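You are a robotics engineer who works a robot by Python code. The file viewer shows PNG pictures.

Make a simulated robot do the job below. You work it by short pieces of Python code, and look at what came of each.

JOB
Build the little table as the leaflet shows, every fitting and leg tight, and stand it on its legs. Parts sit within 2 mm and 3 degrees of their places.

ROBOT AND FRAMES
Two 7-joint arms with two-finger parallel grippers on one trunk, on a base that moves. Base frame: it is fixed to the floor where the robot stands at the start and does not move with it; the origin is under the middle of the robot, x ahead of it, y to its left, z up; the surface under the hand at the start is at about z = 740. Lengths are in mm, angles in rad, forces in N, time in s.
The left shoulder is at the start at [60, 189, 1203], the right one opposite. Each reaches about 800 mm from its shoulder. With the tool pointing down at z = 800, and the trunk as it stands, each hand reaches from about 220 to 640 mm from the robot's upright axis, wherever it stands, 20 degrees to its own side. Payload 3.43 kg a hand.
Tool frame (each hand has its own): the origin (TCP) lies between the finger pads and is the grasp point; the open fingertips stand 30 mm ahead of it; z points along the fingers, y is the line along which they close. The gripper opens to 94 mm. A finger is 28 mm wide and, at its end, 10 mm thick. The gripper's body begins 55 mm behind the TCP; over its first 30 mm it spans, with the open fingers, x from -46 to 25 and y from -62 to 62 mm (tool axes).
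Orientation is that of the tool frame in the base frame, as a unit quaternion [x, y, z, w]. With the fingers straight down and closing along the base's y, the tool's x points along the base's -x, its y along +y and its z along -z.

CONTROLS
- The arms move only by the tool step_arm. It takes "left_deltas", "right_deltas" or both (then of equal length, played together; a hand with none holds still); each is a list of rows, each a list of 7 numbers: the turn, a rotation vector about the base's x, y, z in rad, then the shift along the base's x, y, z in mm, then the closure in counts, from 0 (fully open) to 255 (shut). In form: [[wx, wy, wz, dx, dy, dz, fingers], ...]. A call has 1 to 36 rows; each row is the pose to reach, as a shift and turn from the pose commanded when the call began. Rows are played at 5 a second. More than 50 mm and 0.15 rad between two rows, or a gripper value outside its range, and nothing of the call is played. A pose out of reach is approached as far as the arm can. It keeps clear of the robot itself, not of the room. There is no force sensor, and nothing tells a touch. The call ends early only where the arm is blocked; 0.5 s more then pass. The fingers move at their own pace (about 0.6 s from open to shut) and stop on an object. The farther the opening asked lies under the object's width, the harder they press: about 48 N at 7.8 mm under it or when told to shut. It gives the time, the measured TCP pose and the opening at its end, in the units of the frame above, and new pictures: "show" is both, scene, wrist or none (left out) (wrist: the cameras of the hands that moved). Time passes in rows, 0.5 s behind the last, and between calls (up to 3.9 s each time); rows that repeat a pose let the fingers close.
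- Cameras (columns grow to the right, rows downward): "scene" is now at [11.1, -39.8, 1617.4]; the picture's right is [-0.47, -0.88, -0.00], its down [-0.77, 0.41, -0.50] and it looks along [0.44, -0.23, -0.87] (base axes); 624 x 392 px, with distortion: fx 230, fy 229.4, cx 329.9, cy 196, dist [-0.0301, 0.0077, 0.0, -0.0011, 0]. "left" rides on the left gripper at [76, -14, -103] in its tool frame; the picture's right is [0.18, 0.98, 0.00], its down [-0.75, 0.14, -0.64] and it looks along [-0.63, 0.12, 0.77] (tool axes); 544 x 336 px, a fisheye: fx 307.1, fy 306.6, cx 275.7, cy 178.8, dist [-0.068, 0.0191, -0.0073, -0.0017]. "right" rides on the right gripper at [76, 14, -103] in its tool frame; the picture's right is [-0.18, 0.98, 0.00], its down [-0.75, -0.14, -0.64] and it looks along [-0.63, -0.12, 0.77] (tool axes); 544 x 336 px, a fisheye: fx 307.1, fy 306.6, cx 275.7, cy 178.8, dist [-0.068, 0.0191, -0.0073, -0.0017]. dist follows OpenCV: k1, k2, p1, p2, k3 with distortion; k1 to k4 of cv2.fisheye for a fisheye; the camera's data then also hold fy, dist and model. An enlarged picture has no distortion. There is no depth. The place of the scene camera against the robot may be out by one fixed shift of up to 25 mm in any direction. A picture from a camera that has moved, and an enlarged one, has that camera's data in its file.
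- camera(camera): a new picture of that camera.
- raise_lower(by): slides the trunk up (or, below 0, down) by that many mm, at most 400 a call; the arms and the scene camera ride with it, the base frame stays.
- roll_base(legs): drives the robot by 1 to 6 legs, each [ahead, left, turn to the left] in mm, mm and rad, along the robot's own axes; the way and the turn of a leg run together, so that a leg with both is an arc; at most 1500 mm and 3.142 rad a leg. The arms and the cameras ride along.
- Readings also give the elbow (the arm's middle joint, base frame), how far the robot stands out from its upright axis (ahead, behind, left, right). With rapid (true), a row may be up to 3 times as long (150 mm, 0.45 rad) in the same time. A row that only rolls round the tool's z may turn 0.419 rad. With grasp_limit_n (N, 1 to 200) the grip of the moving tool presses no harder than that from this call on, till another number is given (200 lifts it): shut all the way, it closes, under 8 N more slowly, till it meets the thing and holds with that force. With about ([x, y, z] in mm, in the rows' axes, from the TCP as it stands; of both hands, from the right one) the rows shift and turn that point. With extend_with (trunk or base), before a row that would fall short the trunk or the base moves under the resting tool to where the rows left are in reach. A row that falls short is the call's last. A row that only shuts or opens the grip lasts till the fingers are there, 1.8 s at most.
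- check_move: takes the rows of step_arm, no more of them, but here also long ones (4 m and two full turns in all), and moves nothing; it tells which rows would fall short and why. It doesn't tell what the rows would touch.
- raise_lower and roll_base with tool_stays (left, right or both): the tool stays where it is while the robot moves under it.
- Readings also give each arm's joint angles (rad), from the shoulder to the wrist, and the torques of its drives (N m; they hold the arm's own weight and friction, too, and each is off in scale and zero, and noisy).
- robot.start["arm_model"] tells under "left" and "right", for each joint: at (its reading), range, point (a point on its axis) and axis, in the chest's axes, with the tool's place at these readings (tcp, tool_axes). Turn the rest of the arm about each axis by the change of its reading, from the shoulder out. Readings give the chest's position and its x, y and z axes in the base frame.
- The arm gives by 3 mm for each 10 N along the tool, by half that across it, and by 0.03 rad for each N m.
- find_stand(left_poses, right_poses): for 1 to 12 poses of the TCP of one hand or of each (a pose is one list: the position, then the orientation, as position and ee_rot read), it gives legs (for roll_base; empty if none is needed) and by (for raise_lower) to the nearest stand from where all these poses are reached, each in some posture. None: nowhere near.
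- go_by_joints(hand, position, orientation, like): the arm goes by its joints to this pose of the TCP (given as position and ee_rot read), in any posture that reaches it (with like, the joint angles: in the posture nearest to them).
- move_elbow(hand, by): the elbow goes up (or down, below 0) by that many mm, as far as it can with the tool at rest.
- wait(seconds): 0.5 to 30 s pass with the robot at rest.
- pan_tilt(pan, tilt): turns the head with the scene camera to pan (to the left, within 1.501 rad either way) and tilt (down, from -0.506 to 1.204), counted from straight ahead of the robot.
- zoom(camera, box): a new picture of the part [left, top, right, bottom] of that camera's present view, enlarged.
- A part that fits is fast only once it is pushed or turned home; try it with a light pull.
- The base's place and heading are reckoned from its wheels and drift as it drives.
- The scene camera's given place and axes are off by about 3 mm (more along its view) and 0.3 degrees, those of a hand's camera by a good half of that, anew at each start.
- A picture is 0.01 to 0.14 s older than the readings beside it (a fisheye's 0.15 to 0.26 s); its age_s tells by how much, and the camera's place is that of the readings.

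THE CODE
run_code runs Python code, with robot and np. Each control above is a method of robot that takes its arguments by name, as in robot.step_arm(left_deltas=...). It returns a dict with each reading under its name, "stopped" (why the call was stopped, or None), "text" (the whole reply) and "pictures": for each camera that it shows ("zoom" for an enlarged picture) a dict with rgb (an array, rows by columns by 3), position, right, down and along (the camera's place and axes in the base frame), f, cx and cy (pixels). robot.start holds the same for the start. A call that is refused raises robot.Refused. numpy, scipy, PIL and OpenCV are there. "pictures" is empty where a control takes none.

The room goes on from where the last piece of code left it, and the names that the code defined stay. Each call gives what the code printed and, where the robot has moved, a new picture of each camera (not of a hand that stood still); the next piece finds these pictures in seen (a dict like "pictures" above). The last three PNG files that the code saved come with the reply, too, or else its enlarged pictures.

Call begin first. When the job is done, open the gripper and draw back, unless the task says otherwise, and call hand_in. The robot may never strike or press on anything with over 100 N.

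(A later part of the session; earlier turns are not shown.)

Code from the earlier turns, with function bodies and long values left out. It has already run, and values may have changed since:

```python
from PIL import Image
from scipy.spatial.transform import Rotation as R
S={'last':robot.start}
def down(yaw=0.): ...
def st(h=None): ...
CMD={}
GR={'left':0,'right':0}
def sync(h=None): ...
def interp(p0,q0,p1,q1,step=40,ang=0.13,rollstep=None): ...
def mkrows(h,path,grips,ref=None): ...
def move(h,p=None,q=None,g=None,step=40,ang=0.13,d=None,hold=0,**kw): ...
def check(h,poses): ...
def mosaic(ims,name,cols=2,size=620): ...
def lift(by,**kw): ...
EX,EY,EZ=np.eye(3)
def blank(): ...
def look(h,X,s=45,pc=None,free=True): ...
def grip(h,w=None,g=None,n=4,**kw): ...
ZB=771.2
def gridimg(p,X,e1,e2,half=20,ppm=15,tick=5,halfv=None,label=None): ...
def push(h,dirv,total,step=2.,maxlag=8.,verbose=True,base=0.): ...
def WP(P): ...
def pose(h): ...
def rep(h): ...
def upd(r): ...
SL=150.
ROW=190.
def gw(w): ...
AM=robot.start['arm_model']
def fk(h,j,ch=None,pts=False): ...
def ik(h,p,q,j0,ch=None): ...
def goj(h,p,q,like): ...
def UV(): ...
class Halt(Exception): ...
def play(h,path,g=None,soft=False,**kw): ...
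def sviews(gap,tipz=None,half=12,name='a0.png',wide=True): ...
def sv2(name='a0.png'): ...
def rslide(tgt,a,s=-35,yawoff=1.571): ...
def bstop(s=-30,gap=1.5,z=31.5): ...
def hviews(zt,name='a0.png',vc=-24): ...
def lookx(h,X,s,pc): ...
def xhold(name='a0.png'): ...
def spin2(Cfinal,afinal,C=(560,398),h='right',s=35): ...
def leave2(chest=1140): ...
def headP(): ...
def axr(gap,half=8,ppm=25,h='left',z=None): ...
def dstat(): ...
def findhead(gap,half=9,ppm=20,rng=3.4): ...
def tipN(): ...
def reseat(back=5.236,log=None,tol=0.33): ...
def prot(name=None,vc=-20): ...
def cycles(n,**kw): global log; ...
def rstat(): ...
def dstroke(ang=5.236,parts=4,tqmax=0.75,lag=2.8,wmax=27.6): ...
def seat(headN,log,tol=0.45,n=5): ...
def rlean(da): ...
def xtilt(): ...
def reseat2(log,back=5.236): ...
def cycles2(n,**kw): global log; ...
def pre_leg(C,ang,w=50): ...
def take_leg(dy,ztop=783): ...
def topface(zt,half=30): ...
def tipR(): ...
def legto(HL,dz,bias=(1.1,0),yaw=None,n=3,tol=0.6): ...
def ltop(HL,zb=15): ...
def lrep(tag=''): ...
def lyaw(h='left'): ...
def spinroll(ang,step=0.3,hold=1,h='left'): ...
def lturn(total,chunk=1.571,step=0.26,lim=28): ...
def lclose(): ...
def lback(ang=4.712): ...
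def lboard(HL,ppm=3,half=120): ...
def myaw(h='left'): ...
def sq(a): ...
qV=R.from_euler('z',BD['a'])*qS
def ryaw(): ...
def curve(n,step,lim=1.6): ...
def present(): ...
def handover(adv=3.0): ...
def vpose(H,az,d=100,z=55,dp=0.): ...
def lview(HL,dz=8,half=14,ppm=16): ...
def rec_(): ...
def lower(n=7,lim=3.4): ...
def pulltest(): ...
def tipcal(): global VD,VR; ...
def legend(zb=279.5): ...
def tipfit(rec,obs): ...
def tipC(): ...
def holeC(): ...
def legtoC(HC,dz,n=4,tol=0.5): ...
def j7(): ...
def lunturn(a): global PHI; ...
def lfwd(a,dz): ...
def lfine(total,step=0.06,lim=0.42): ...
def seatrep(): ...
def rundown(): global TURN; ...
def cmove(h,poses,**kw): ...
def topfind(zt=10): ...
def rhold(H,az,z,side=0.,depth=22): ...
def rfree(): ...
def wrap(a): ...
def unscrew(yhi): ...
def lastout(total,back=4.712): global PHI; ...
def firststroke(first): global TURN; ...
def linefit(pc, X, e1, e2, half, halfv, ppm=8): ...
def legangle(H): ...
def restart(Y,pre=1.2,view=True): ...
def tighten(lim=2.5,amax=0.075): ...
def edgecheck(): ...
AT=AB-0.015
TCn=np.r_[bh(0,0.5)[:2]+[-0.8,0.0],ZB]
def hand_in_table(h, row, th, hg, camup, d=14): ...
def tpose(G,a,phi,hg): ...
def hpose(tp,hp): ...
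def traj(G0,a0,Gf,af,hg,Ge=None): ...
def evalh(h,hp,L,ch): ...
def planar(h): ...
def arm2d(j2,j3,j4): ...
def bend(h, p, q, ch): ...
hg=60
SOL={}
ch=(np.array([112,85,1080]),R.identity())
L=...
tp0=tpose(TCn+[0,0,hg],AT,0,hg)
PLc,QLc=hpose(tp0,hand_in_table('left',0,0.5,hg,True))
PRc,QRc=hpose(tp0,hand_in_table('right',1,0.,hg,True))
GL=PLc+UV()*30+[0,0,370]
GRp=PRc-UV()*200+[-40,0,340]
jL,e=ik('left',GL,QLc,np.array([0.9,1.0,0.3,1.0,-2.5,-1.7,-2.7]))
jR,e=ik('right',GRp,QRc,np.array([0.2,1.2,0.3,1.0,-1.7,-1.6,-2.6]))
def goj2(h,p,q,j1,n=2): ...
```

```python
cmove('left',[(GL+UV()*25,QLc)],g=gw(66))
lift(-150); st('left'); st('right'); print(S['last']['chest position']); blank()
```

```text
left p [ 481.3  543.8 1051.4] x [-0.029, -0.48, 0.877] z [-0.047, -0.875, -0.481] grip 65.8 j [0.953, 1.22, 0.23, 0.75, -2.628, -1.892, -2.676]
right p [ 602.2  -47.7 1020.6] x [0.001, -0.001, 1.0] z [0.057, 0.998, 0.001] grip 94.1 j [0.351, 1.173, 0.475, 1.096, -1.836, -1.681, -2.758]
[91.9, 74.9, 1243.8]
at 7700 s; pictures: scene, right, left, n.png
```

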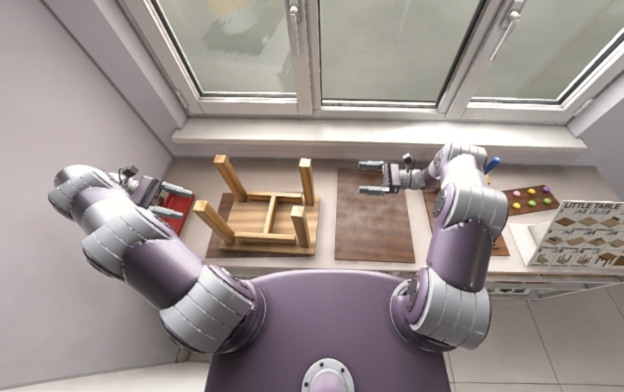

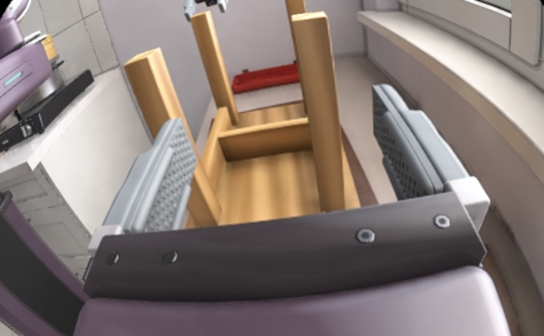

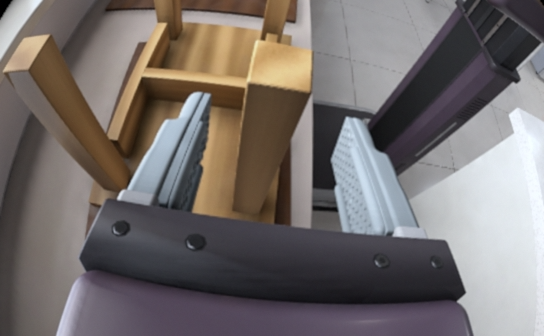

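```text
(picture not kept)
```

```python
lift(-160); st('left'); st('right'); print(S['last']['chest position'])
PLc,QLc=hpose(tp0,hand_in_table('left',0,0.5,80,True,d=16))
print(check('left',[(PLc+UV()*48,QLc),(PLc,QLc)])); print(check('right',[(PRc-UV()*120+[0,0,15],QRc),(PRc-UV()*50,QRc),(PRc,QRc)]))
cmove('left',[(PLc+UV()*46+[0,0,5],QLc)],hold=3); cmove('right',[(PRc-UV()*120+[0,0,15],QRc),(PRc-UV()*50,QRc)],g=gw(66),hold=4); st('left'); st('right')
Nt=np.array([np.cos(AT),np.sin(AT),0]); Ut=np.array([-np.sin(AT),np.cos(AT),0])
def legface(h,tp,row,zc=40,half=50):
    sg=1 if h=='left' else -1
    X=tp[0]+tp[1].apply([(row-0.5)*ROW,sg*(SL+18),zc]); z=look(h,X,110,free=False)
    return gridimg(z,X,tp[1].apply(EX),-EZ,half,6,4,label=h+': face of the leg, right=+N')
mosaic([legface('left',tp0,0),legface('right',tp0,1)],'m.png')
```

```text
left p [482.3 544.7 891.2] x [-0.028, -0.481, 0.876] z [-0.049, -0.875, -0.482] grip 65.8 j [0.951, 1.232, 0.236, 0.735, -2.628, -1.89, -2.676]
right p [601.9 -47.4 861. ] x [0.001, -0.001, 1.0] z [0.057, 0.998, 0.001] grip 94.1 j [0.351, 1.187, 0.478, 1.079, -1.836, -1.682, -2.758]
[92.0, 75.7, 1087.4]
every row is in reach
every row is in reach
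left p [482.4 538.8 854. ] x [-0.027, -0.474, 0.88] z [-0.05, -0.878, -0.475] grip 65.8 j [0.946, 1.316, 0.236, 0.693, -2.63, -1.855, -2.691]
right p [648.2 102.6 831.1] x [0.003, -0.0, 1.0] z [0.061, 0.998, 0.0] grip 65.6 j [0.003, 1.365, 0.405, 0.892, -1.517, -1.545, -2.66]
at 7708 s; pictures: scene, right, left, m.png
```

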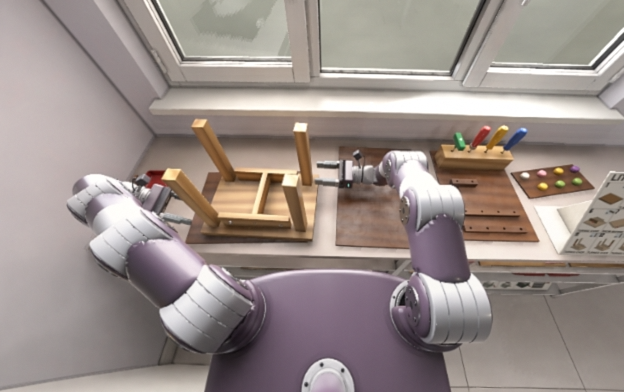

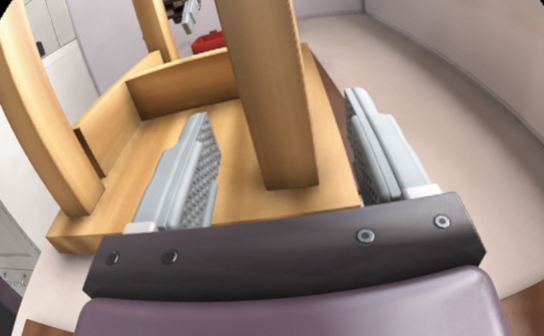

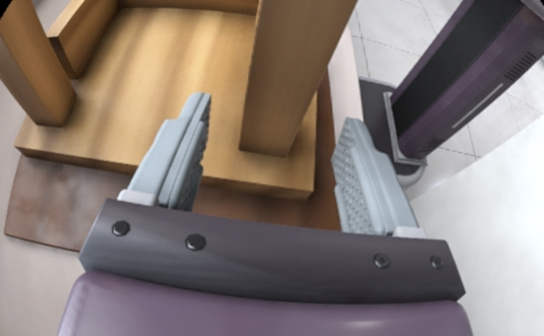

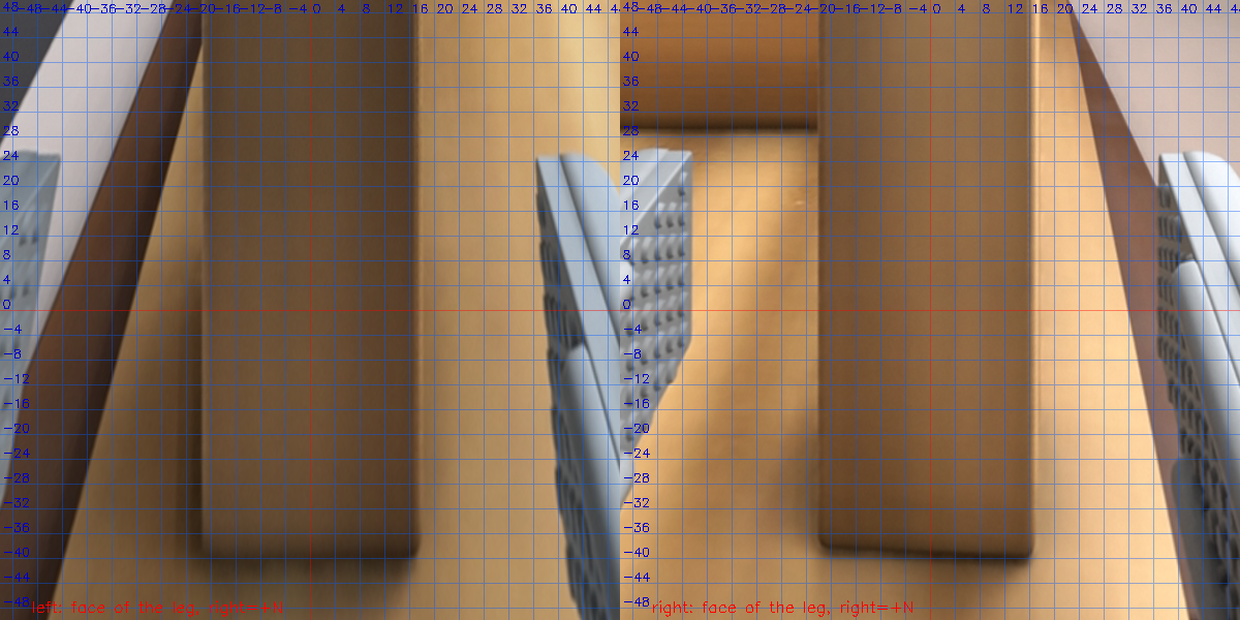

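```python
def turn_about(p,q,c,ang):
    Rz=R.from_euler('z',ang); return c+Rz.apply(p-c),Rz*q
cR=tp0[0]+tp0[1].apply([95,-150,60]); PRg,QRg=turn_about(PRc,QRc,cR,-0.046)
zR=QRg.apply(EZ)
cmove('right',[(PRg-zR*36,QRg)]); l=push('right',zR,36,step=9,maxlag=4,verbose=False); print(np.round(l,1))
if max(l)>4: raise Halt('contact')
cmove('left',[(PLc+Ut*32,QLc)]); l=push('left',-Ut,32,step=8,maxlag=4,verbose=False); print(np.round(l,1))
if max(l)>4: raise Halt('contact')
for h in('left','right'):
    e=CMD[h][0]-pose(h)[0]; move(h,d=Nt*(e@Nt)*0.8)
print(grip('right',g=255,n=6),grip('left',g=255,n=6)); rep('left'); rep('right')
TQ0={h:np.array(S['last'][h+'_joint torques']) for h in('left','right')}; print(TQ0); blank()
```

```text
[-0.3 -0.9 -0.7 -0.4]
[-0.  -0.1 -0.6 -0.9]
39.9 39.9
p [480.  491.9 850.5] err [-0.4 -0.7 -0.7] rot(tool) [-1.  5. -2.] j7 -2.751 tq7 0.07 w 39.9
p [648.4 151.9 829.9] err [-0.2 -0.4 -1.3] rot(tool) [-2. -1. -3.] j7 -2.697 tq7 -0.1 w 39.9
{'left': array([ -0.54, -12.26,  -9.57,  -2.77,   0.37,  -1.35,   0.07]), 'right': array([  0.5 , -19.71,  -6.66,  -1.61,   0.47,  -1.24,  -0.1 ])}
at 7718 s; pictures: scene, right, left, n.png
```

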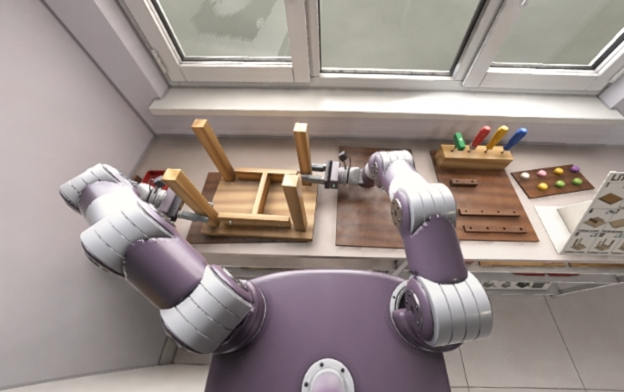

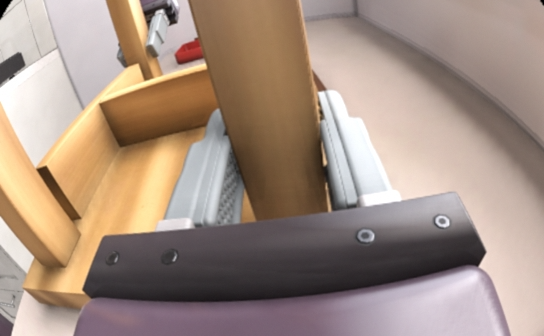

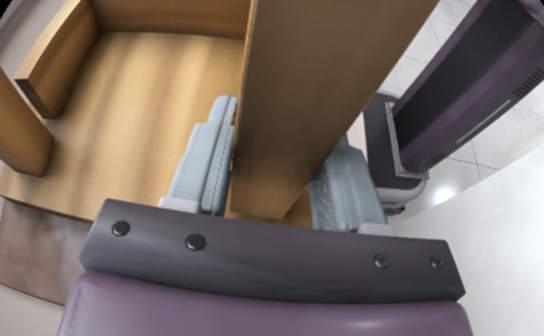

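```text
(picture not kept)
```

```python
import inspect
print(CMD,GR)
st()
```

```text
{'left': (array([480.35, 492.59, 851.2 ]), Rotation.from_matrix(array([[-0.03, -1.  , -0.05],
                            [-0.48,  0.06, -0.88],
                            [ 0.88,  0.  , -0.48]]))), 'right': (array([648.6 , 152.28, 831.2 ]), Rotation.from_matrix(array([[ 0.  ,  0.99,  0.1 ],
                            [ 0.  , -0.1 ,  0.99],
                            [ 1.  , -0.  , -0.  ]])))} {'left': 255, 'right': 255}
left p [480.  491.9 850.5] x [-0.025, -0.474, 0.88] z [-0.052, -0.879, -0.475] grip 39.9 j [0.895, 1.119, 0.401, 0.904, -2.608, -1.684, -2.751]
right p [648.4 151.9 829.9] x [-0.002, 0.002, 1.0] z [0.106, 0.994, -0.001] grip 39.9 j [-0.108, 1.339, 0.433, 0.911, -1.377, -1.477, -2.697]
base [111.781, 85.193, 0.004] chest z 1088.8 out [577.0, 261.0, 641.0, 260.0] t 7718.4 stopped None
at 7718 s; pictures: none, as the robot has not moved
```

```python
print(TQ0, SL, ROW, TCn, AT, ZB)
r=robot.camera(camera='scene'); Image.fromarray(r['pictures']['scene']['rgb']).resize((1248,784),Image.LANCZOS).save('s.png')
```

```text
{'left': array([ -0.54, -12.26,  -9.57,  -2.77,   0.37,  -1.35,   0.07]), 'right': array([  0.5 , -19.71,  -6.66,  -1.61,   0.47,  -1.24,  -0.1 ])} 150.0 190.0 [564.72 321.41 771.2 ] -0.05801755254300068 771.2
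at 7718 s; pictures: s.png
```

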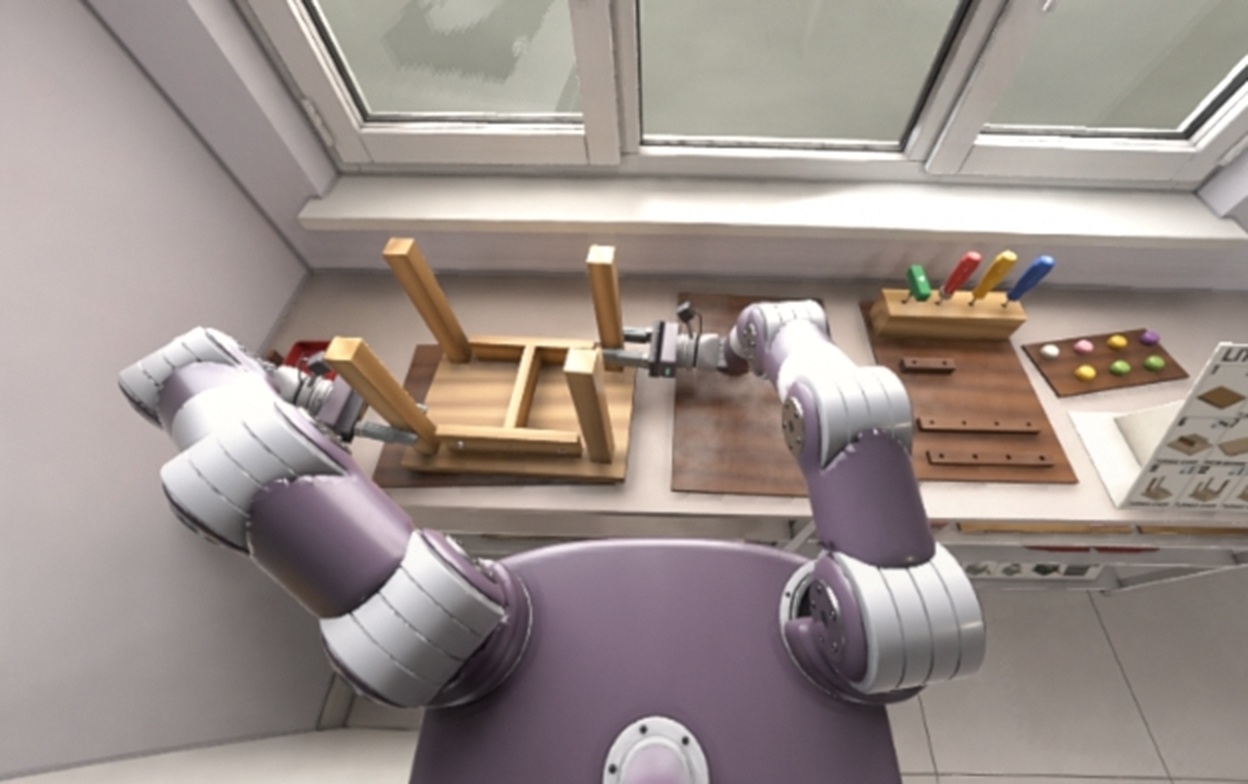

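```python
def relp(tp,hp): return tp[1].inv().apply(hp[0]-tp[0]), tp[1].inv()*hp[1]
def play2(tps,g=None,soft=False,**kw):
    # tps: list of table poses (origin, rotation); hands ride rigidly at HP[h]
    P={h:[hpose(tp,HP[h]) for tp in tps] for h in ('left','right')}
    return play2h(P,g,soft,tps=tps,**kw)
def play2h(P,g=None,soft=False,tps=None,**kw):
    n=len(P['left']); assert n<=36
    gs={h:[GR[h] if g is None else g]*n for h in P}
    r=upd(robot.step_arm(left_deltas=mkrows('left',P['left'],gs['left']),right_deltas=mkrows('right',P['right'],gs['right']),**kw))
    for h in P: GR[h]=gs[h][-1]
    if r['stopped'] or r.get('extra'):
        print('STOPPED',r['stopped'],r.get('extra')); sync()
        if not soft: raise Halt('two-arm move did not finish')
        return r
    for h in P: CMD[h]=P[h][-1]
    if tps is not None: S['tp']=tps[-1]
    return r
def check2(tps):
    P={h:[hpose(tp,HP[h]) for tp in tps] for h in ('left','right')}
    n=len(tps)
    return robot.check_move(left_deltas=mkrows('left',P['left'],[GR['left']]*n),right_deltas=mkrows('right',P['right'],[GR['right']]*n))['text']
def rep2():
    r=S['last']
    for h in ('left','right'):
        e=pose(h)[0]-CMD[h][0]; rv=(pose(h)[1]*CMD[h][1].inv()).as_rotvec()
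        print(h,'p',pose(h)[0].round(1),'err',e.round(1),'rot(W)',(rv*1000).round(0),'w',r[h+'_grip_width'],'j',np.round(r[h+'_joint angles'],2).tolist(),'tq',np.round(r[h+'_joint torques'],1).tolist())
    print('chest',r['chest position'][2],'t',r['clock'])
tp0=tpose(TCn+[0,0,60],AT,0,60); S['tp']=tp0
HP={h:relp(tp0,CMD[h]) for h in ('left','right')}
print(HP)
def lerp_tp(G0,a0,f0,G1,a1,f1,n,hg=60,smooth=True):
    out=[]
    for t in np.arange(1,n+1)/n:
        s=(1-np.cos(np.pi*t))/2 if smooth else t
        out.append(tpose(np.array(G0)*(1-s)+np.array(G1)*s,a0*(1-s)+a1*s,f0*(1-s)+f1*s,hg))
    return out
G0=TCn+[0,0,60]
L1=lerp_tp(G0,AT,0,G0+[0,0,35],AT,0,4)
L2=lerp_tp(G0+[0,0,35],AT,0,[550,100,866],0,0,14)
L3=lerp_tp([550,100,866],0,0,[550,100,831],0,0,4)
print(check2(L1+L2+L3))
blank()
```

```text
{'left': (array([-94.15, 166.  ,  80.  ]), Rotation.from_matrix(array([[ 0.  , -1.  ,  0.  ],
                            [-0.48,  0.  , -0.88],
                            [ 0.88,  0.  , -0.48]]))), 'right': (array([  93.55, -163.99,   60.  ]), Rotation.from_matrix(array([[ 0.  ,  1.  ,  0.05],
                            [ 0.  , -0.05,  1.  ],
                            [ 1.  , -0.  , -0.  ]])))}
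every row is in reach
at 7718 s; pictures: scene, n.png
```

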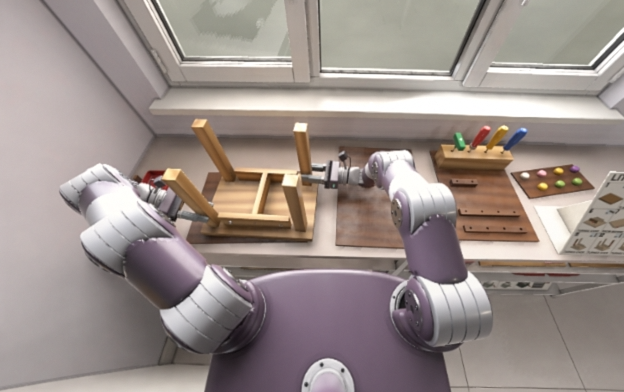

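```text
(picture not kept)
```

```python
REF={h:robot.camera(camera=h)['pictures'][h]['rgb'] for h in ('left','right')}
rep2()
for dz in (4,8,12):
    play2([tpose(G0+[0,0,dz],AT,0,60)]*2); rep2()
NOW={h:robot.camera(camera=h)['pictures'][h]['rgb'] for h in ('left','right')}
mosaic([REF['left'],REF['right'],NOW['left'],NOW['right']],'m.png')
```

```text
left p [480.  491.9 850.5] err [-0.4 -0.7 -0.7] rot(W) [-5.  3.  0.] w 39.9 j [0.9, 1.12, 0.4, 0.9, -2.61, -1.68, -2.75] tq [-0.5, -12.3, -9.6, -2.8, 0.4, -1.4, 0.1]
right p [648.4 151.9 829.9] err [-0.2 -0.4 -1.3] rot(W) [-2. -2. -2.] w 39.9 j [-0.11, 1.34, 0.43, 0.91, -1.38, -1.48, -2.7] tq [0.5, -19.7, -6.7, -1.6, 0.5, -1.2, -0.1]
chest 1088.8 t 7718.4
left p [480.  491.9 850.6] err [-0.3 -0.7 -4.6] rot(W) [-6.  1.  1.] w 39.9 j [0.9, 1.1, 0.41, 0.92, -2.61, -1.68, -2.75] tq [-1.3, -15.6, -11.8, -3.3, 1.9, -2.9, 0.1]
right p [648.4 151.9 830. ] err [-0.2 -0.4 -5.2] rot(W) [-4. -3. -1.] w 39.9 j [-0.11, 1.32, 0.44, 0.92, -1.38, -1.48, -2.7] tq [0.0, -28.6, -10.9, -3.6, 1.5, -4.8, 0.1]
chest 1086.6 t 7718.9
left p [480.8 491.8 856.1] err [ 0.5 -0.8 -3.1] rot(W) [-12.   4.  -1.] w 39.9 j [0.9, 1.1, 0.41, 0.92, -2.61, -1.69, -2.75] tq [-1.2, -16.5, -13.1, -3.5, 2.3, -4.0, 0.0]
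right p [649.3 151.1 838.8] err [ 0.7 -1.2 -0.4] rot(W) [-12.  -0.  -1.] w 39.9 j [-0.1, 1.28, 0.46, 0.95, -1.38, -1.47, -2.71] tq [-1.6, -28.8, -11.5, -3.8, 1.4, -5.5, 0.1]
chest 1087.7 t 7719.8
left p [479.8 493.6 862. ] err [-0.6  1.  -1.2] rot(W) [-6.  5. -1.] w 39.9 j [0.9, 1.08, 0.41, 0.93, -2.61, -1.69, -2.75] tq [-1.0, -16.3, -13.5, -3.9, 2.3, -4.3, -0.0]
right p [648.8 152.7 842.6] err [ 0.2  0.4 -0.6] rot(W) [-4.  1. -1.] w 39.9 j [-0.11, 1.28, 0.46, 0.96, -1.38, -1.48, -2.7] tq [-0.5, -29.5, -12.0, -4.0, 1.5, -5.2, -0.0]
chest 1087.8 t 7720.6
at 7721 s; pictures: scene, right, left, m.png
```

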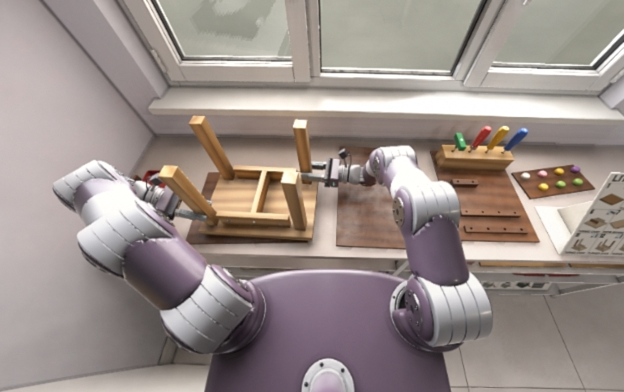

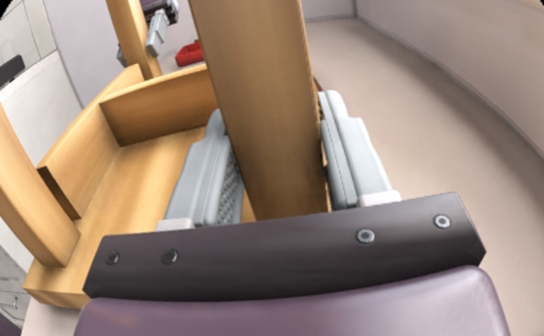

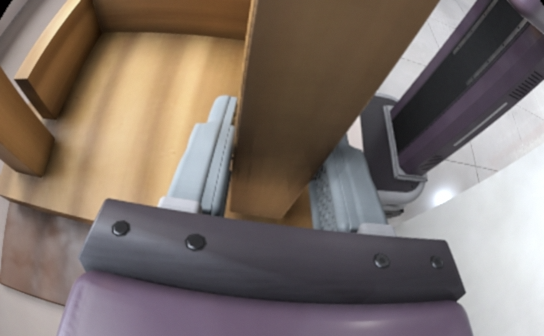

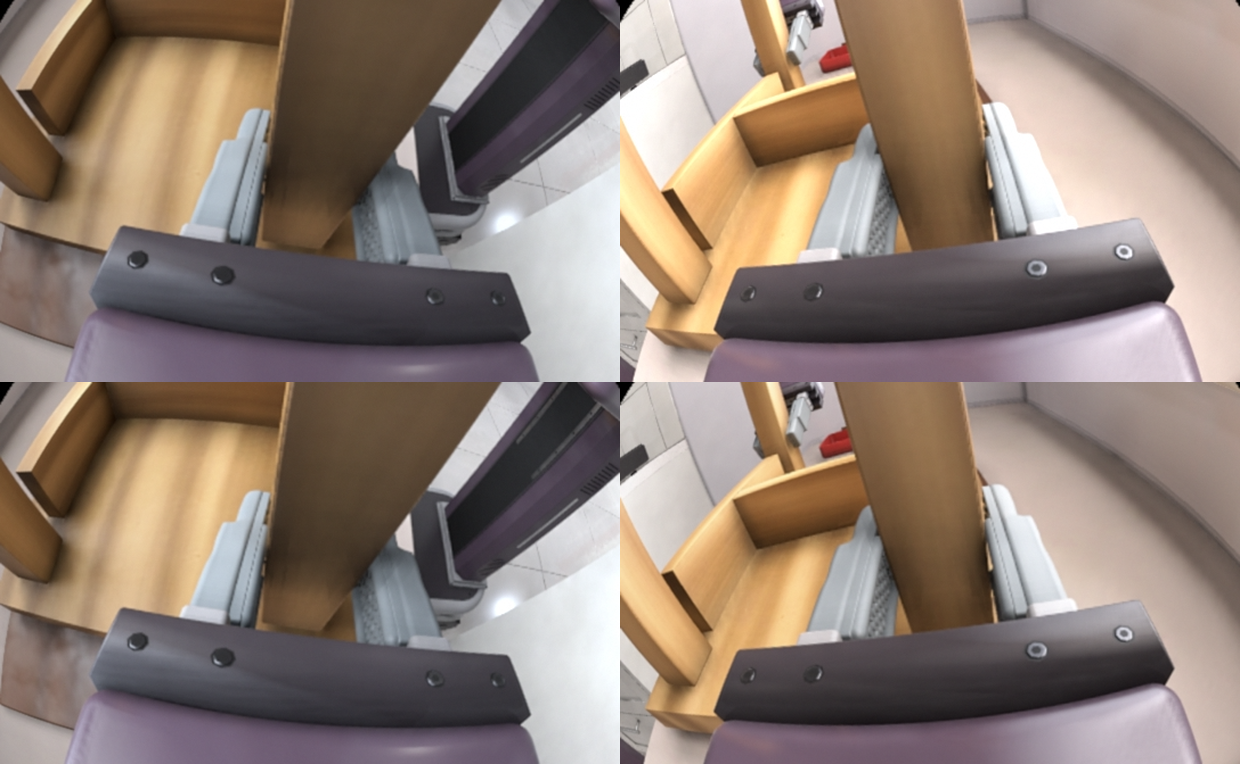

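```python
play2(lerp_tp(G0+[0,0,12],AT,0,G0+[0,0,35],AT,0,5)); rep2()
Gm=np.array([557,210,866.]); 
play2(lerp_tp(G0+[0,0,35],AT,0,Gm,AT/2,0,14)+[tpose(Gm,AT/2,0,60)]*2); rep2()
NOW={h:robot.camera(camera=h)['pictures'][h]['rgb'] for h in ('left','right')}
mosaic([REF['left'],REF['right'],NOW['left'],NOW['right']],'m.png')
```

```text
left p [480.2 493.1 885.9] err [-0.1  0.5 -0.3] rot(W) [-6.  4.  5.] w 39.9 j [0.9, 1.01, 0.42, 0.98, -2.61, -1.7, -2.74] tq [-1.1, -17.0, -13.8, -3.4, 2.2, -4.4, -0.0]
right p [649.1 151.4 865.7] err [ 0.5 -0.9 -0.5] rot(W) [-6.  1.  4.] w 39.9 j [-0.11, 1.19, 0.48, 1.02, -1.38, -1.48, -2.7] tq [-1.0, -29.7, -12.1, -4.1, 1.7, -5.2, -0.1]
chest 1087.7 t 7722.0
left p [468.1 379.9 885.9] err [ 0.4  1.2 -0.1] rot(W) [-2.  6. -2.] w 39.9 j [0.76, 0.68, 0.66, 1.36, -2.47, -1.41, -2.83] tq [-1.2, -14.0, -12.2, -2.1, 1.6, -4.6, -0.1]
right p [645.2  42.7 864.9] err [-0.6 -0.7 -1.1] rot(W) [-3.  0. -4.] w 39.9 j [0.13, 1.2, 0.48, 0.99, -1.62, -1.59, -2.68] tq [-0.3, -28.0, -11.2, -3.2, 1.9, -5.2, -0.0]
chest 1088.5 t 7725.3
at 7725 s; pictures: scene, right, left, m.png
```

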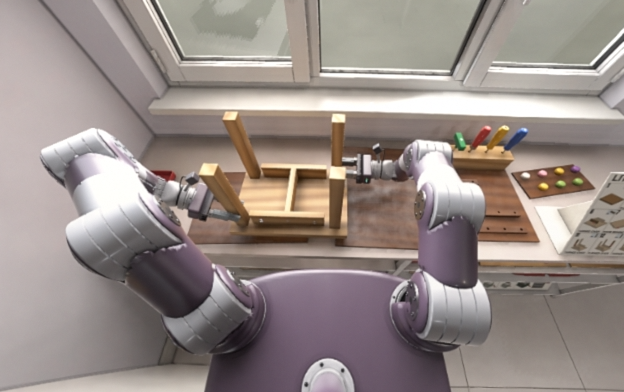

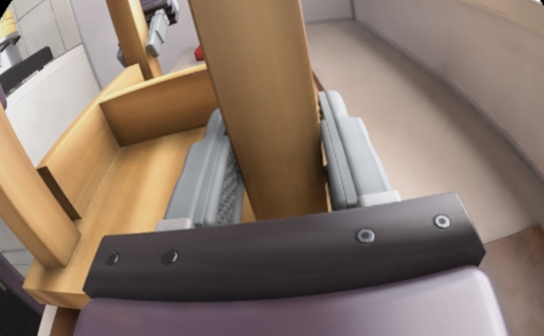

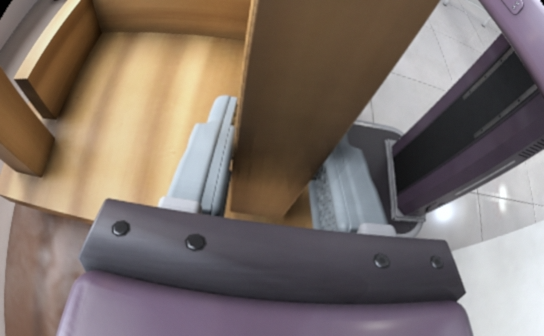

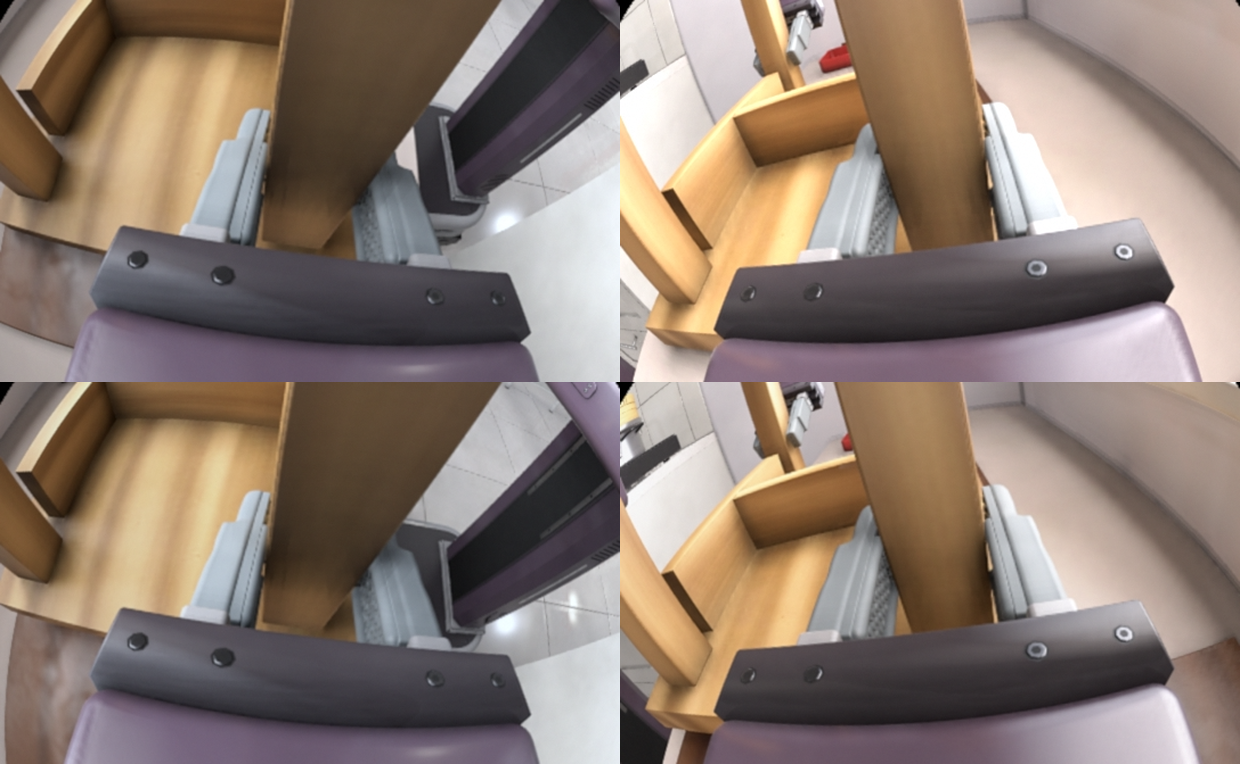

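```python
G1=np.array([550,105,866.])
L=lerp_tp(Gm,AT/2,0,G1,0,0,14)
print(check2(L))
play2(L+[L[-1]]*2); rep2()
print(S['last']['left_elbow'] if 'left_elbow' in S['last'] else [k for k in S['last']])
r=robot.camera(camera='scene'); Image.fromarray(r['pictures']['scene']['rgb']).resize((1248,784),Image.LANCZOS).save('s.png')
```

```text
every row is in reach
left p [456.6 269.3 884.7] err [ 0.8 -1.7 -1.3] rot(W) [ 0.  2. -4.] w 39.9 j [0.56, 0.47, 0.82, 1.62, -2.22, -1.21, -2.93] tq [-1.4, -12.0, -10.6, -1.1, 1.0, -4.7, -0.1]
right p [643.9 -60.3 865.4] err [ 0.3 -1.3 -0.6] rot(W) [-2.  1. -2.] w 39.9 j [0.35, 1.3, 0.4, 0.86, -1.82, -1.73, -2.58] tq [-0.8, -28.4, -10.7, -2.9, 2.1, -5.0, -0.1]
chest 1087.9 t 7728.6
[467.1, 226.8, 1239.8]
at 7729 s; pictures: scene, right, left, s.png
```

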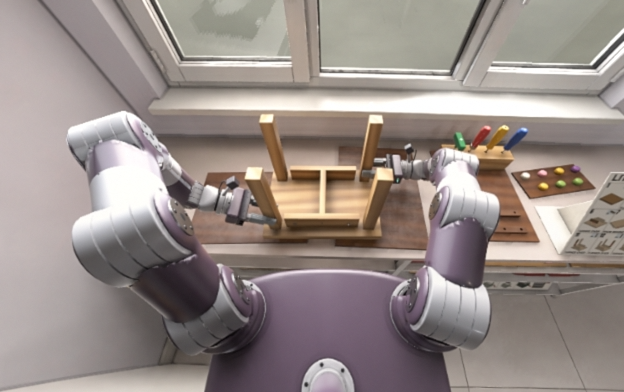

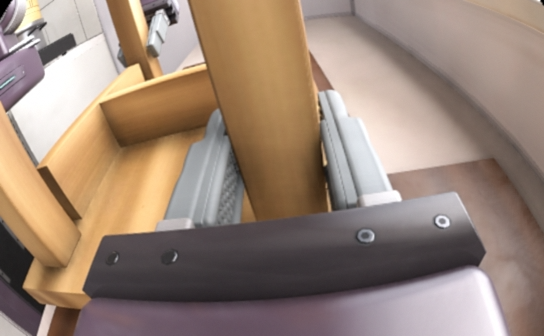

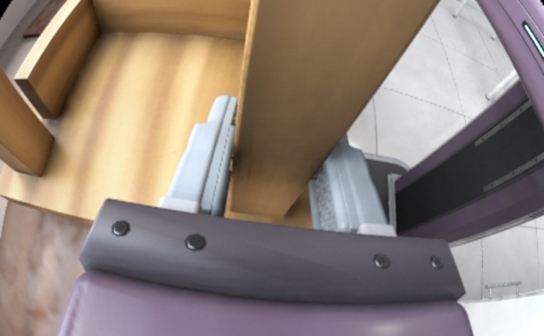

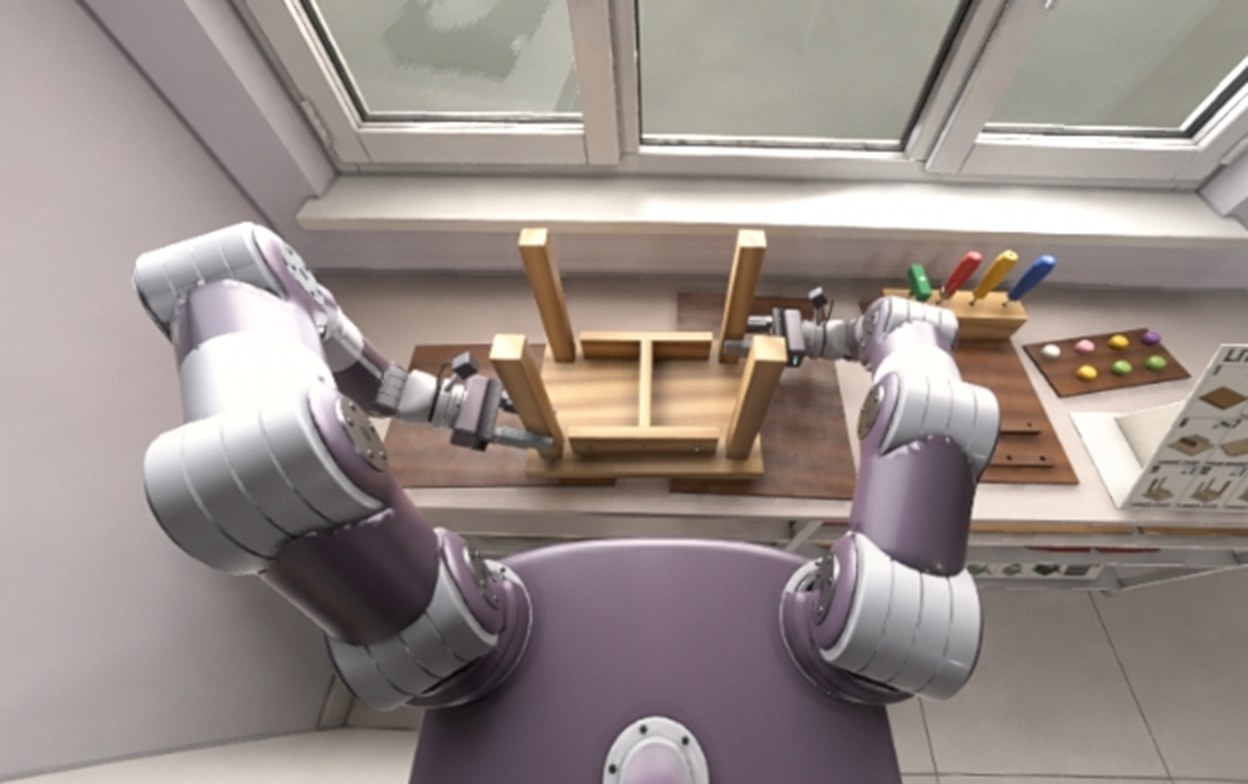

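```python
L=lerp_tp(G1,0,0,[550,105,838],0,0,6)
print(check2(L+[tpose([550,105,828],0,0,60)]))
play2(L); rep2()
for z in (835,833,831,829.5):
    play2([tpose([550,105,z],0,0,60)]*2); rep2()
blank()
```

```text
every row is in reach
left p [456.2 271.7 856.7] err [ 0.3  0.7 -1.3] rot(W) [-2.  4. -3.] w 39.9 j [0.56, 0.56, 0.84, 1.55, -2.22, -1.18, -2.97] tq [-0.5, -11.8, -10.1, -0.6, 1.0, -4.5, -0.1]
right p [642.9 -59.9 837.3] err [-0.7 -0.9 -0.7] rot(W) [-3.  0. -5.] w 39.9 j [0.35, 1.41, 0.37, 0.78, -1.82, -1.73, -2.58] tq [-0.7, -28.7, -10.5, -3.0, 2.0, -5.0, -0.0]
chest 1087.9 t 7730.2
left p [456.3 271.7 853.1] err [ 0.5  0.7 -1.9] rot(W) [-6.  4. -7.] w 39.9 j [0.56, 0.57, 0.84, 1.54, -2.21, -1.18, -2.97] tq [-0.5, -11.8, -10.1, -0.7, 0.1, -3.9, 0.1]
right p [644.  -59.1 834.7] err [ 0.4 -0.1 -0.3] rot(W) [-5. -0. -3.] w 39.9 j [0.34, 1.42, 0.37, 0.77, -1.82, -1.73, -2.58] tq [0.5, -27.0, -9.6, -2.6, 1.9, -4.0, -0.2]
chest 1088.0 t 7730.8
left p [456.4 271.9 852.8] err [ 0.5  0.9 -0.2] rot(W) [-7.  2. -6.] w 39.9 j [0.56, 0.58, 0.84, 1.54, -2.21, -1.18, -2.97] tq [-1.1, -10.2, -8.1, -0.7, -0.1, -3.1, -0.1]
right p [643.9 -58.9 834.9] err [0.4 0.1 1.9] rot(W) [-7. -1. -1.] w 39.9 j [0.34, 1.42, 0.36, 0.76, -1.82, -1.73, -2.57] tq [0.4, -21.8, -8.1, -2.2, 1.1, -2.7, -0.1]
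chest 1087.9 t 7731.3
left p [456.3 272.  852.7] err [0.5 1.  1.7] rot(W) [-7.  2. -6.] w 39.9 j [0.56, 0.58, 0.84, 1.53, -2.21, -1.18, -2.97] tq [-0.8, -9.2, -7.3, -0.2, -0.8, -1.7, -0.1]
right p [643.9 -58.9 834.9] err [0.4 0.1 3.9] rot(W) [-5. -0. -3.] w 39.9 j [0.34, 1.43, 0.36, 0.76, -1.82, -1.73, -2.57] tq [2.0, -16.6, -5.8, -1.4, 0.0, -0.4, -0.2]
chest 1088.4 t 7732.0
left p [456.4 273.  854.2] err [0.6 2.  4.7] rot(W) [-7.  2. -6.] w 39.9 j [0.56, 0.58, 0.84, 1.53, -2.21, -1.18, -2.97] tq [0.2, -8.9, -7.0, -1.0, -1.1, -1.4, -0.1]
right p [643.9 -58.7 835. ] err [0.4 0.2 5.5] rot(W) [-7. -1. -1.] w 39.9 j [0.34, 1.43, 0.36, 0.75, -1.82, -1.73, -2.57] tq [1.7, -14.3, -5.0, -1.2, -0.1, 0.4, -0.2]
chest 1088.4 t 7732.5
at 7733 s; pictures: scene, right, left, n.png
```

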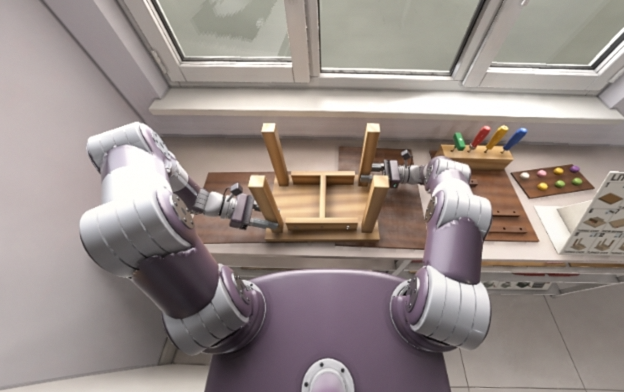

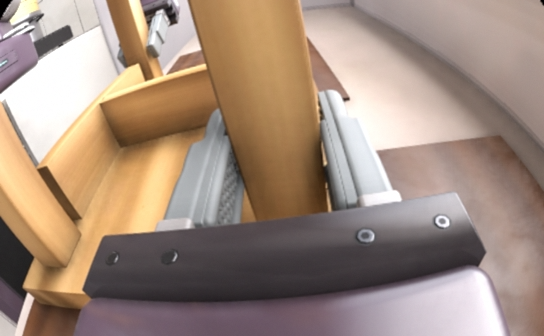

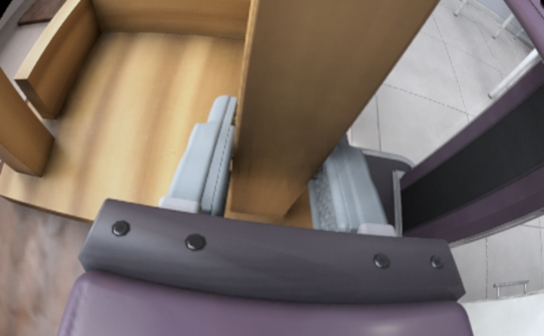

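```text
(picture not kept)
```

```python
P={h:[(np.array([*CMD[h][0][:2],pose(h)[0][2]-1.0]),CMD[h][1])]*3 for h in ('left','right')}
play2h(P); rep2()
grip('left',w=72,n=4); rep2()
tpd=tpose([550,105,833.],0,0,60)
pl,ql=hpose(tpd,hand_in_table('left',0,0.,60,True)); pl[0]+=0.85
print(pl,CMD['left'][0])
print(check('left',interp(*CMD['left'],pl,ql,20,0.1)))
blank()
```

```text
left p [456.5 270.7 854.1] err [ 0.7 -0.3  0.9] rot(W) [-5.  2. -4.] w 39.9 j [0.56, 0.57, 0.84, 1.54, -2.21, -1.18, -2.97] tq [-1.0, -10.4, -8.7, -1.2, 0.0, -3.5, 0.0]
right p [643.8 -59.2 834.5] err [ 0.3 -0.2  0.5] rot(W) [-2. -0. -4.] w 39.9 j [0.34, 1.42, 0.37, 0.76, -1.82, -1.73, -2.58] tq [1.2, -23.9, -8.2, -2.0, 1.0, -3.1, -0.0]
chest 1086.4 t 7733.3
left p [454.8 270.  852.4] err [-1.1 -1.  -0.8] rot(W) [-3.  5. -6.] w 71.7 j [0.56, 0.58, 0.84, 1.54, -2.21, -1.18, -2.97] tq [-0.5, -9.0, -7.7, -1.2, 0.2, -1.5, 0.0]
right p [642.8 -58.8 836.2] err [-0.7  0.2  2.2] rot(W) [-7. -1. -1.] w 39.9 j [0.34, 1.42, 0.37, 0.77, -1.82, -1.72, -2.57] tq [2.2, -21.7, -7.2, -1.8, 0.7, -2.2, -0.1]
chest 1088.0 t 7734.5
[455.85 269.   833.  ] [455.85 271.   853.2 ]
every row is in reach
at 7735 s; pictures: scene, left, n.png
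```

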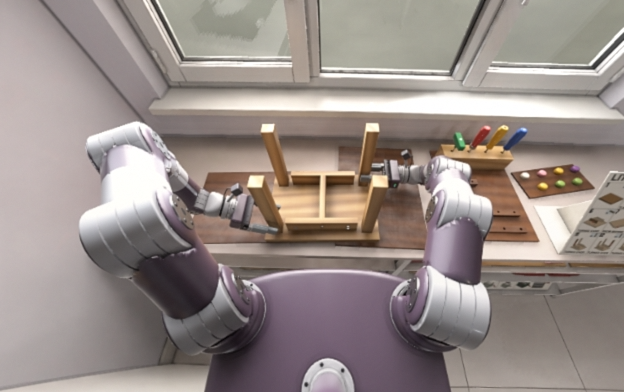

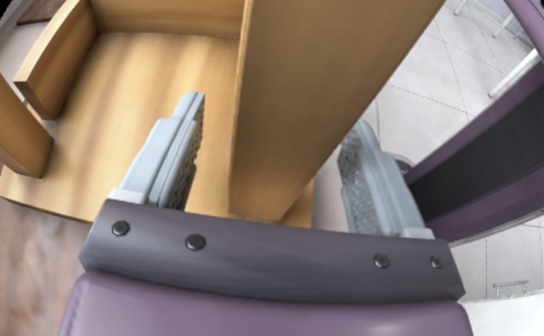

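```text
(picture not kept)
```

```python
play('left',interp(*CMD['left'],pl,ql,10,0.06)+[(pl,ql)]*3); rep2()
try:
    print(legface('left',tpd,0))
except Exception as e: print('ERR',e)
```

```text
left p [453.6 269.2 832.2] err [-2.2  0.2 -0.8] rot(W) [0. 3. 1.] w 71.7 j [0.62, 0.89, 0.91, 1.2, -2.18, -1.65, -3.02] tq [-0.5, -10.4, -6.7, -0.8, 0.2, -1.6, 0.0]
right p [642.7 -59.  836.2] err [-0.9  0.   2.2] rot(W) [-6.  1. -6.] w 39.9 j [0.34, 1.32, 0.4, 0.84, -1.81, -1.72, -2.58] tq [1.9, -21.2, -7.8, -2.0, 0.6, -2.4, -0.1]
chest 1064.7 t 7737.0
[[[  0   0   0]
  [  0   0   0]
  [  0   0   0]
  ...
  [  0   0   0]
  [  0   0   0]
  [  0   0   0]]

 [[  0   0   0]
  [  0   0   0]
  [  0   0   0]
  ...
  [  0   0   0]
  [  0   0   0]
  [  0   0   0]]

 [[  0   0   0]
  [  0   0   0]
  [  0   0   0]
  ...
  [  0   0   0]
  [  0   0   0]
  [  0   0   0]]

 ...

 [[ 59  58  64]
  [ 60  58  65]
  [ 61  58  66]
  ...
  [102 104 114]
  [102 103 114]
  [102 103 114]]

 [[ 60  58  65]
  [ 60  58  65]
  [ 61  59  66]
  ...
  [102 104 114]
  [102 103 114]
  [102 103 114]]

 [[ 60  58  65]
  [ 60  58  66]
  [ 61  59  66]
  ...
  [102 104 115]
  [102 103 114]
  [102 103 114]]]
at 7737 s; pictures: scene, right, left, 9782_zoom.png
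```

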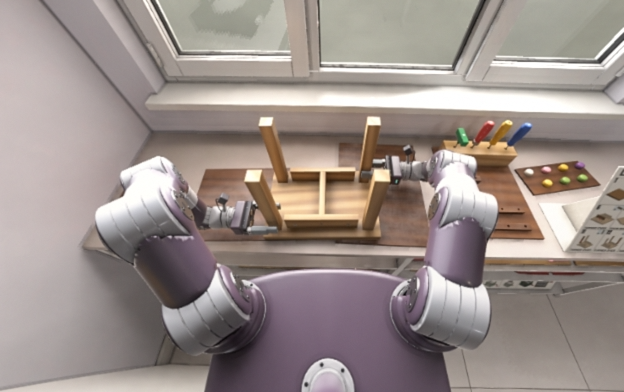

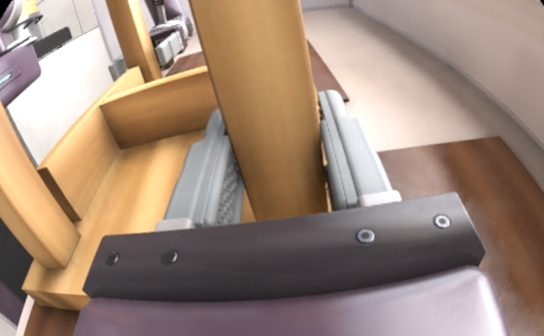

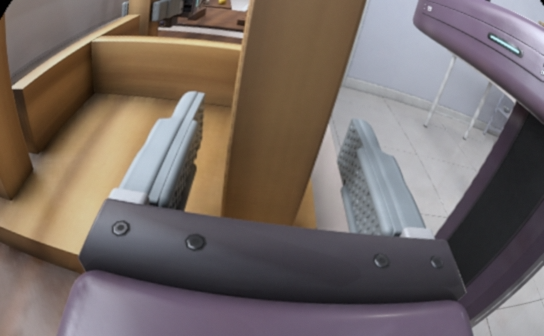

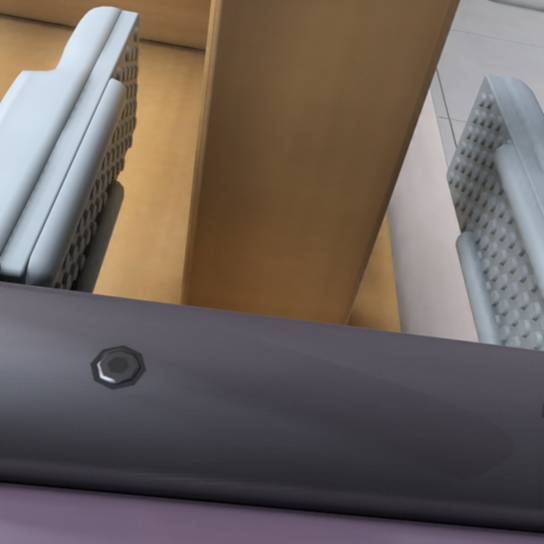

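```python
im=legface('left',tpd,0,zc=60); Image.fromarray(im).save('f.png')
print(AM['left']['range'],AM['right']['range'])
print([k for k in S['last']])
```

```text
[[-2.25147, 2.25147], [-0.31416, 2.70526], [-0.45379, 1.65806], [0.03491, 2.56563], [-2.86234, 2.86234], [-2.00713, 0.95993], [-3.00197, 3.00197]] [[-2.25147, 2.25147], [-0.31416, 2.70526], [-0.45379, 1.65806], [0.03491, 2.56563], [-2.86234, 2.86234], [-2.00713, 0.95993], [-3.00197, 3.00197]]
['stopped', 'text', 'clock', 'left_position', 'left_ee_rot', 'left_grip_width', 'left_joint angles', 'left_joint torques', 'left_elbow', 'right_position', 'right_ee_rot', 'right_grip_width', 'right_joint angles', 'right_joint torques', 'right_elbow', "left joints allow a turn about the tool's z of", 'trunk travel left (down, up)', 'robot x, y, heading', 'stands out', 'chest position', 'chest axes', 'head pan, tilt', 'pictures']
at 7737 s; pictures: f.png
```

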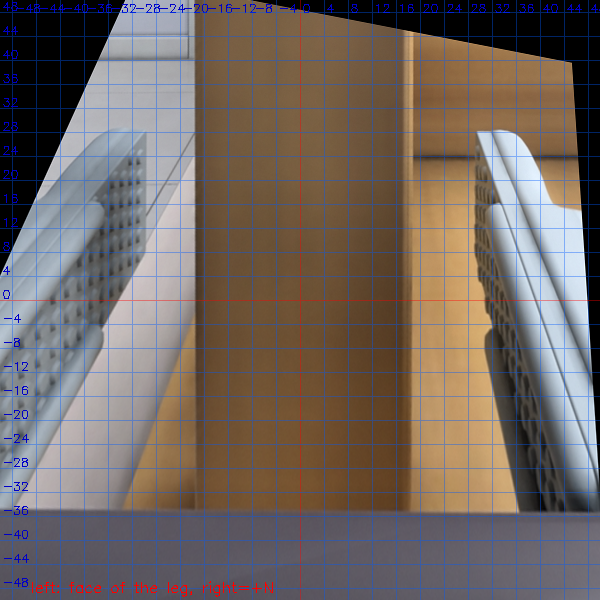

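```python
print(S['last']["left joints allow a turn about the tool's z of"], WP(S['last']['left_elbow']))
r=upd(robot.move_elbow(hand='left',by=-35)); print(r['stopped']); rep2(); print(WP(r['left_elbow']))
blank()
```

```text
[0.0, -6.109] [ 392.33  427.71 1091.6 ]
None
left p [453.7 269.3 832.2] err [-2.2  0.3 -0.8] rot(W) [-0.  5. -1.] w 71.7 j [0.62, 0.83, 0.99, 1.15, -2.18, -1.67, -3.0] tq [-0.4, -10.1, -7.2, -0.7, 0.3, -1.6, -0.0]
right p [642.7 -59.  836.2] err [-0.9  0.   2.2] rot(W) [-6.  1. -6.] w 39.9 j [0.34, 1.3, 0.41, 0.85, -1.81, -1.72, -2.58] tq [1.9, -21.8, -8.2, -2.2, 0.8, -2.5, -0.1]
chest 1059.3 t 7738.1
[ 384.25  427.26 1093.5 ]
at 7738 s; pictures: scene, left, n.png
```

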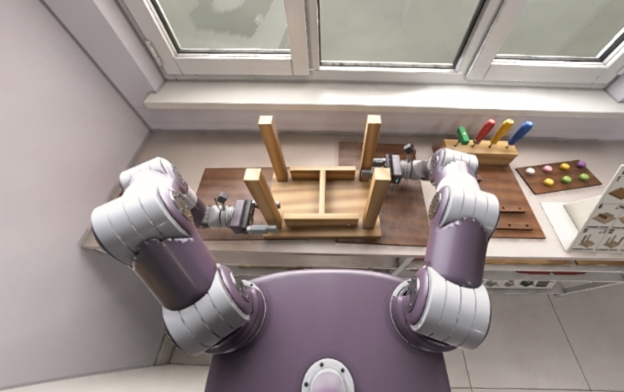

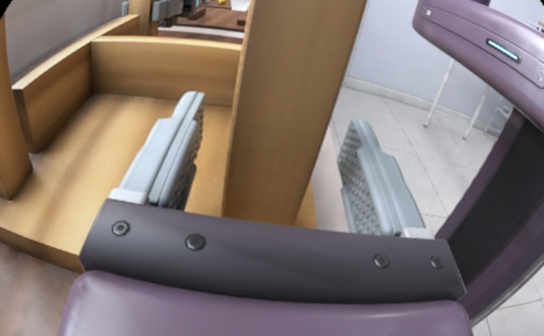

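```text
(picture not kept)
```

```python
move('left',d=[0,-5,0],hold=2); rep2()
print(grip('left',w=44,n=3)); print(grip('left',g=255,n=4)); rep2()
REF={h:robot.camera(camera=h)['pictures'][h]['rgb'] for h in ('left','right')}
mosaic([REF['left'],REF['right']],'m.png')
```

```text
left p [453.4 264.6 832.1] err [-2.4  0.6 -0.9] rot(W) [1. 4. 2.] w 71.7 j [0.6, 0.82, 1.0, 1.16, -2.17, -1.66, -3.0] tq [0.0, -9.7, -6.8, -1.0, 0.2, -1.6, -0.0]
right p [642.7 -59.  836.2] err [-0.9  0.   2.2] rot(W) [-6.  1. -6.] w 39.9 j [0.34, 1.3, 0.41, 0.85, -1.81, -1.72, -2.58] tq [2.0, -22.1, -8.2, -2.1, 0.8, -2.4, -0.1]
chest 1059.3 t 7738.8
44.1
39.8
left p [455.9 262.2 831.8] err [ 0.  -1.8 -1.2] rot(W) [ 1. -1.  1.] w 39.8 j [0.6, 0.83, 1.0, 1.15, -2.17, -1.66, -3.01] tq [0.3, -9.4, -6.0, -0.9, -0.7, -1.8, 0.0]
right p [642.5 -58.8 836.2] err [-1.1  0.2  2.2] rot(W) [-3.  0. -7.] w 39.9 j [0.34, 1.3, 0.41, 0.85, -1.81, -1.72, -2.58] tq [2.4, -21.6, -8.3, -2.4, 1.1, -2.2, -0.1]
chest 1059.3 t 7741.0
at 7741 s; pictures: scene, left, m.png
```

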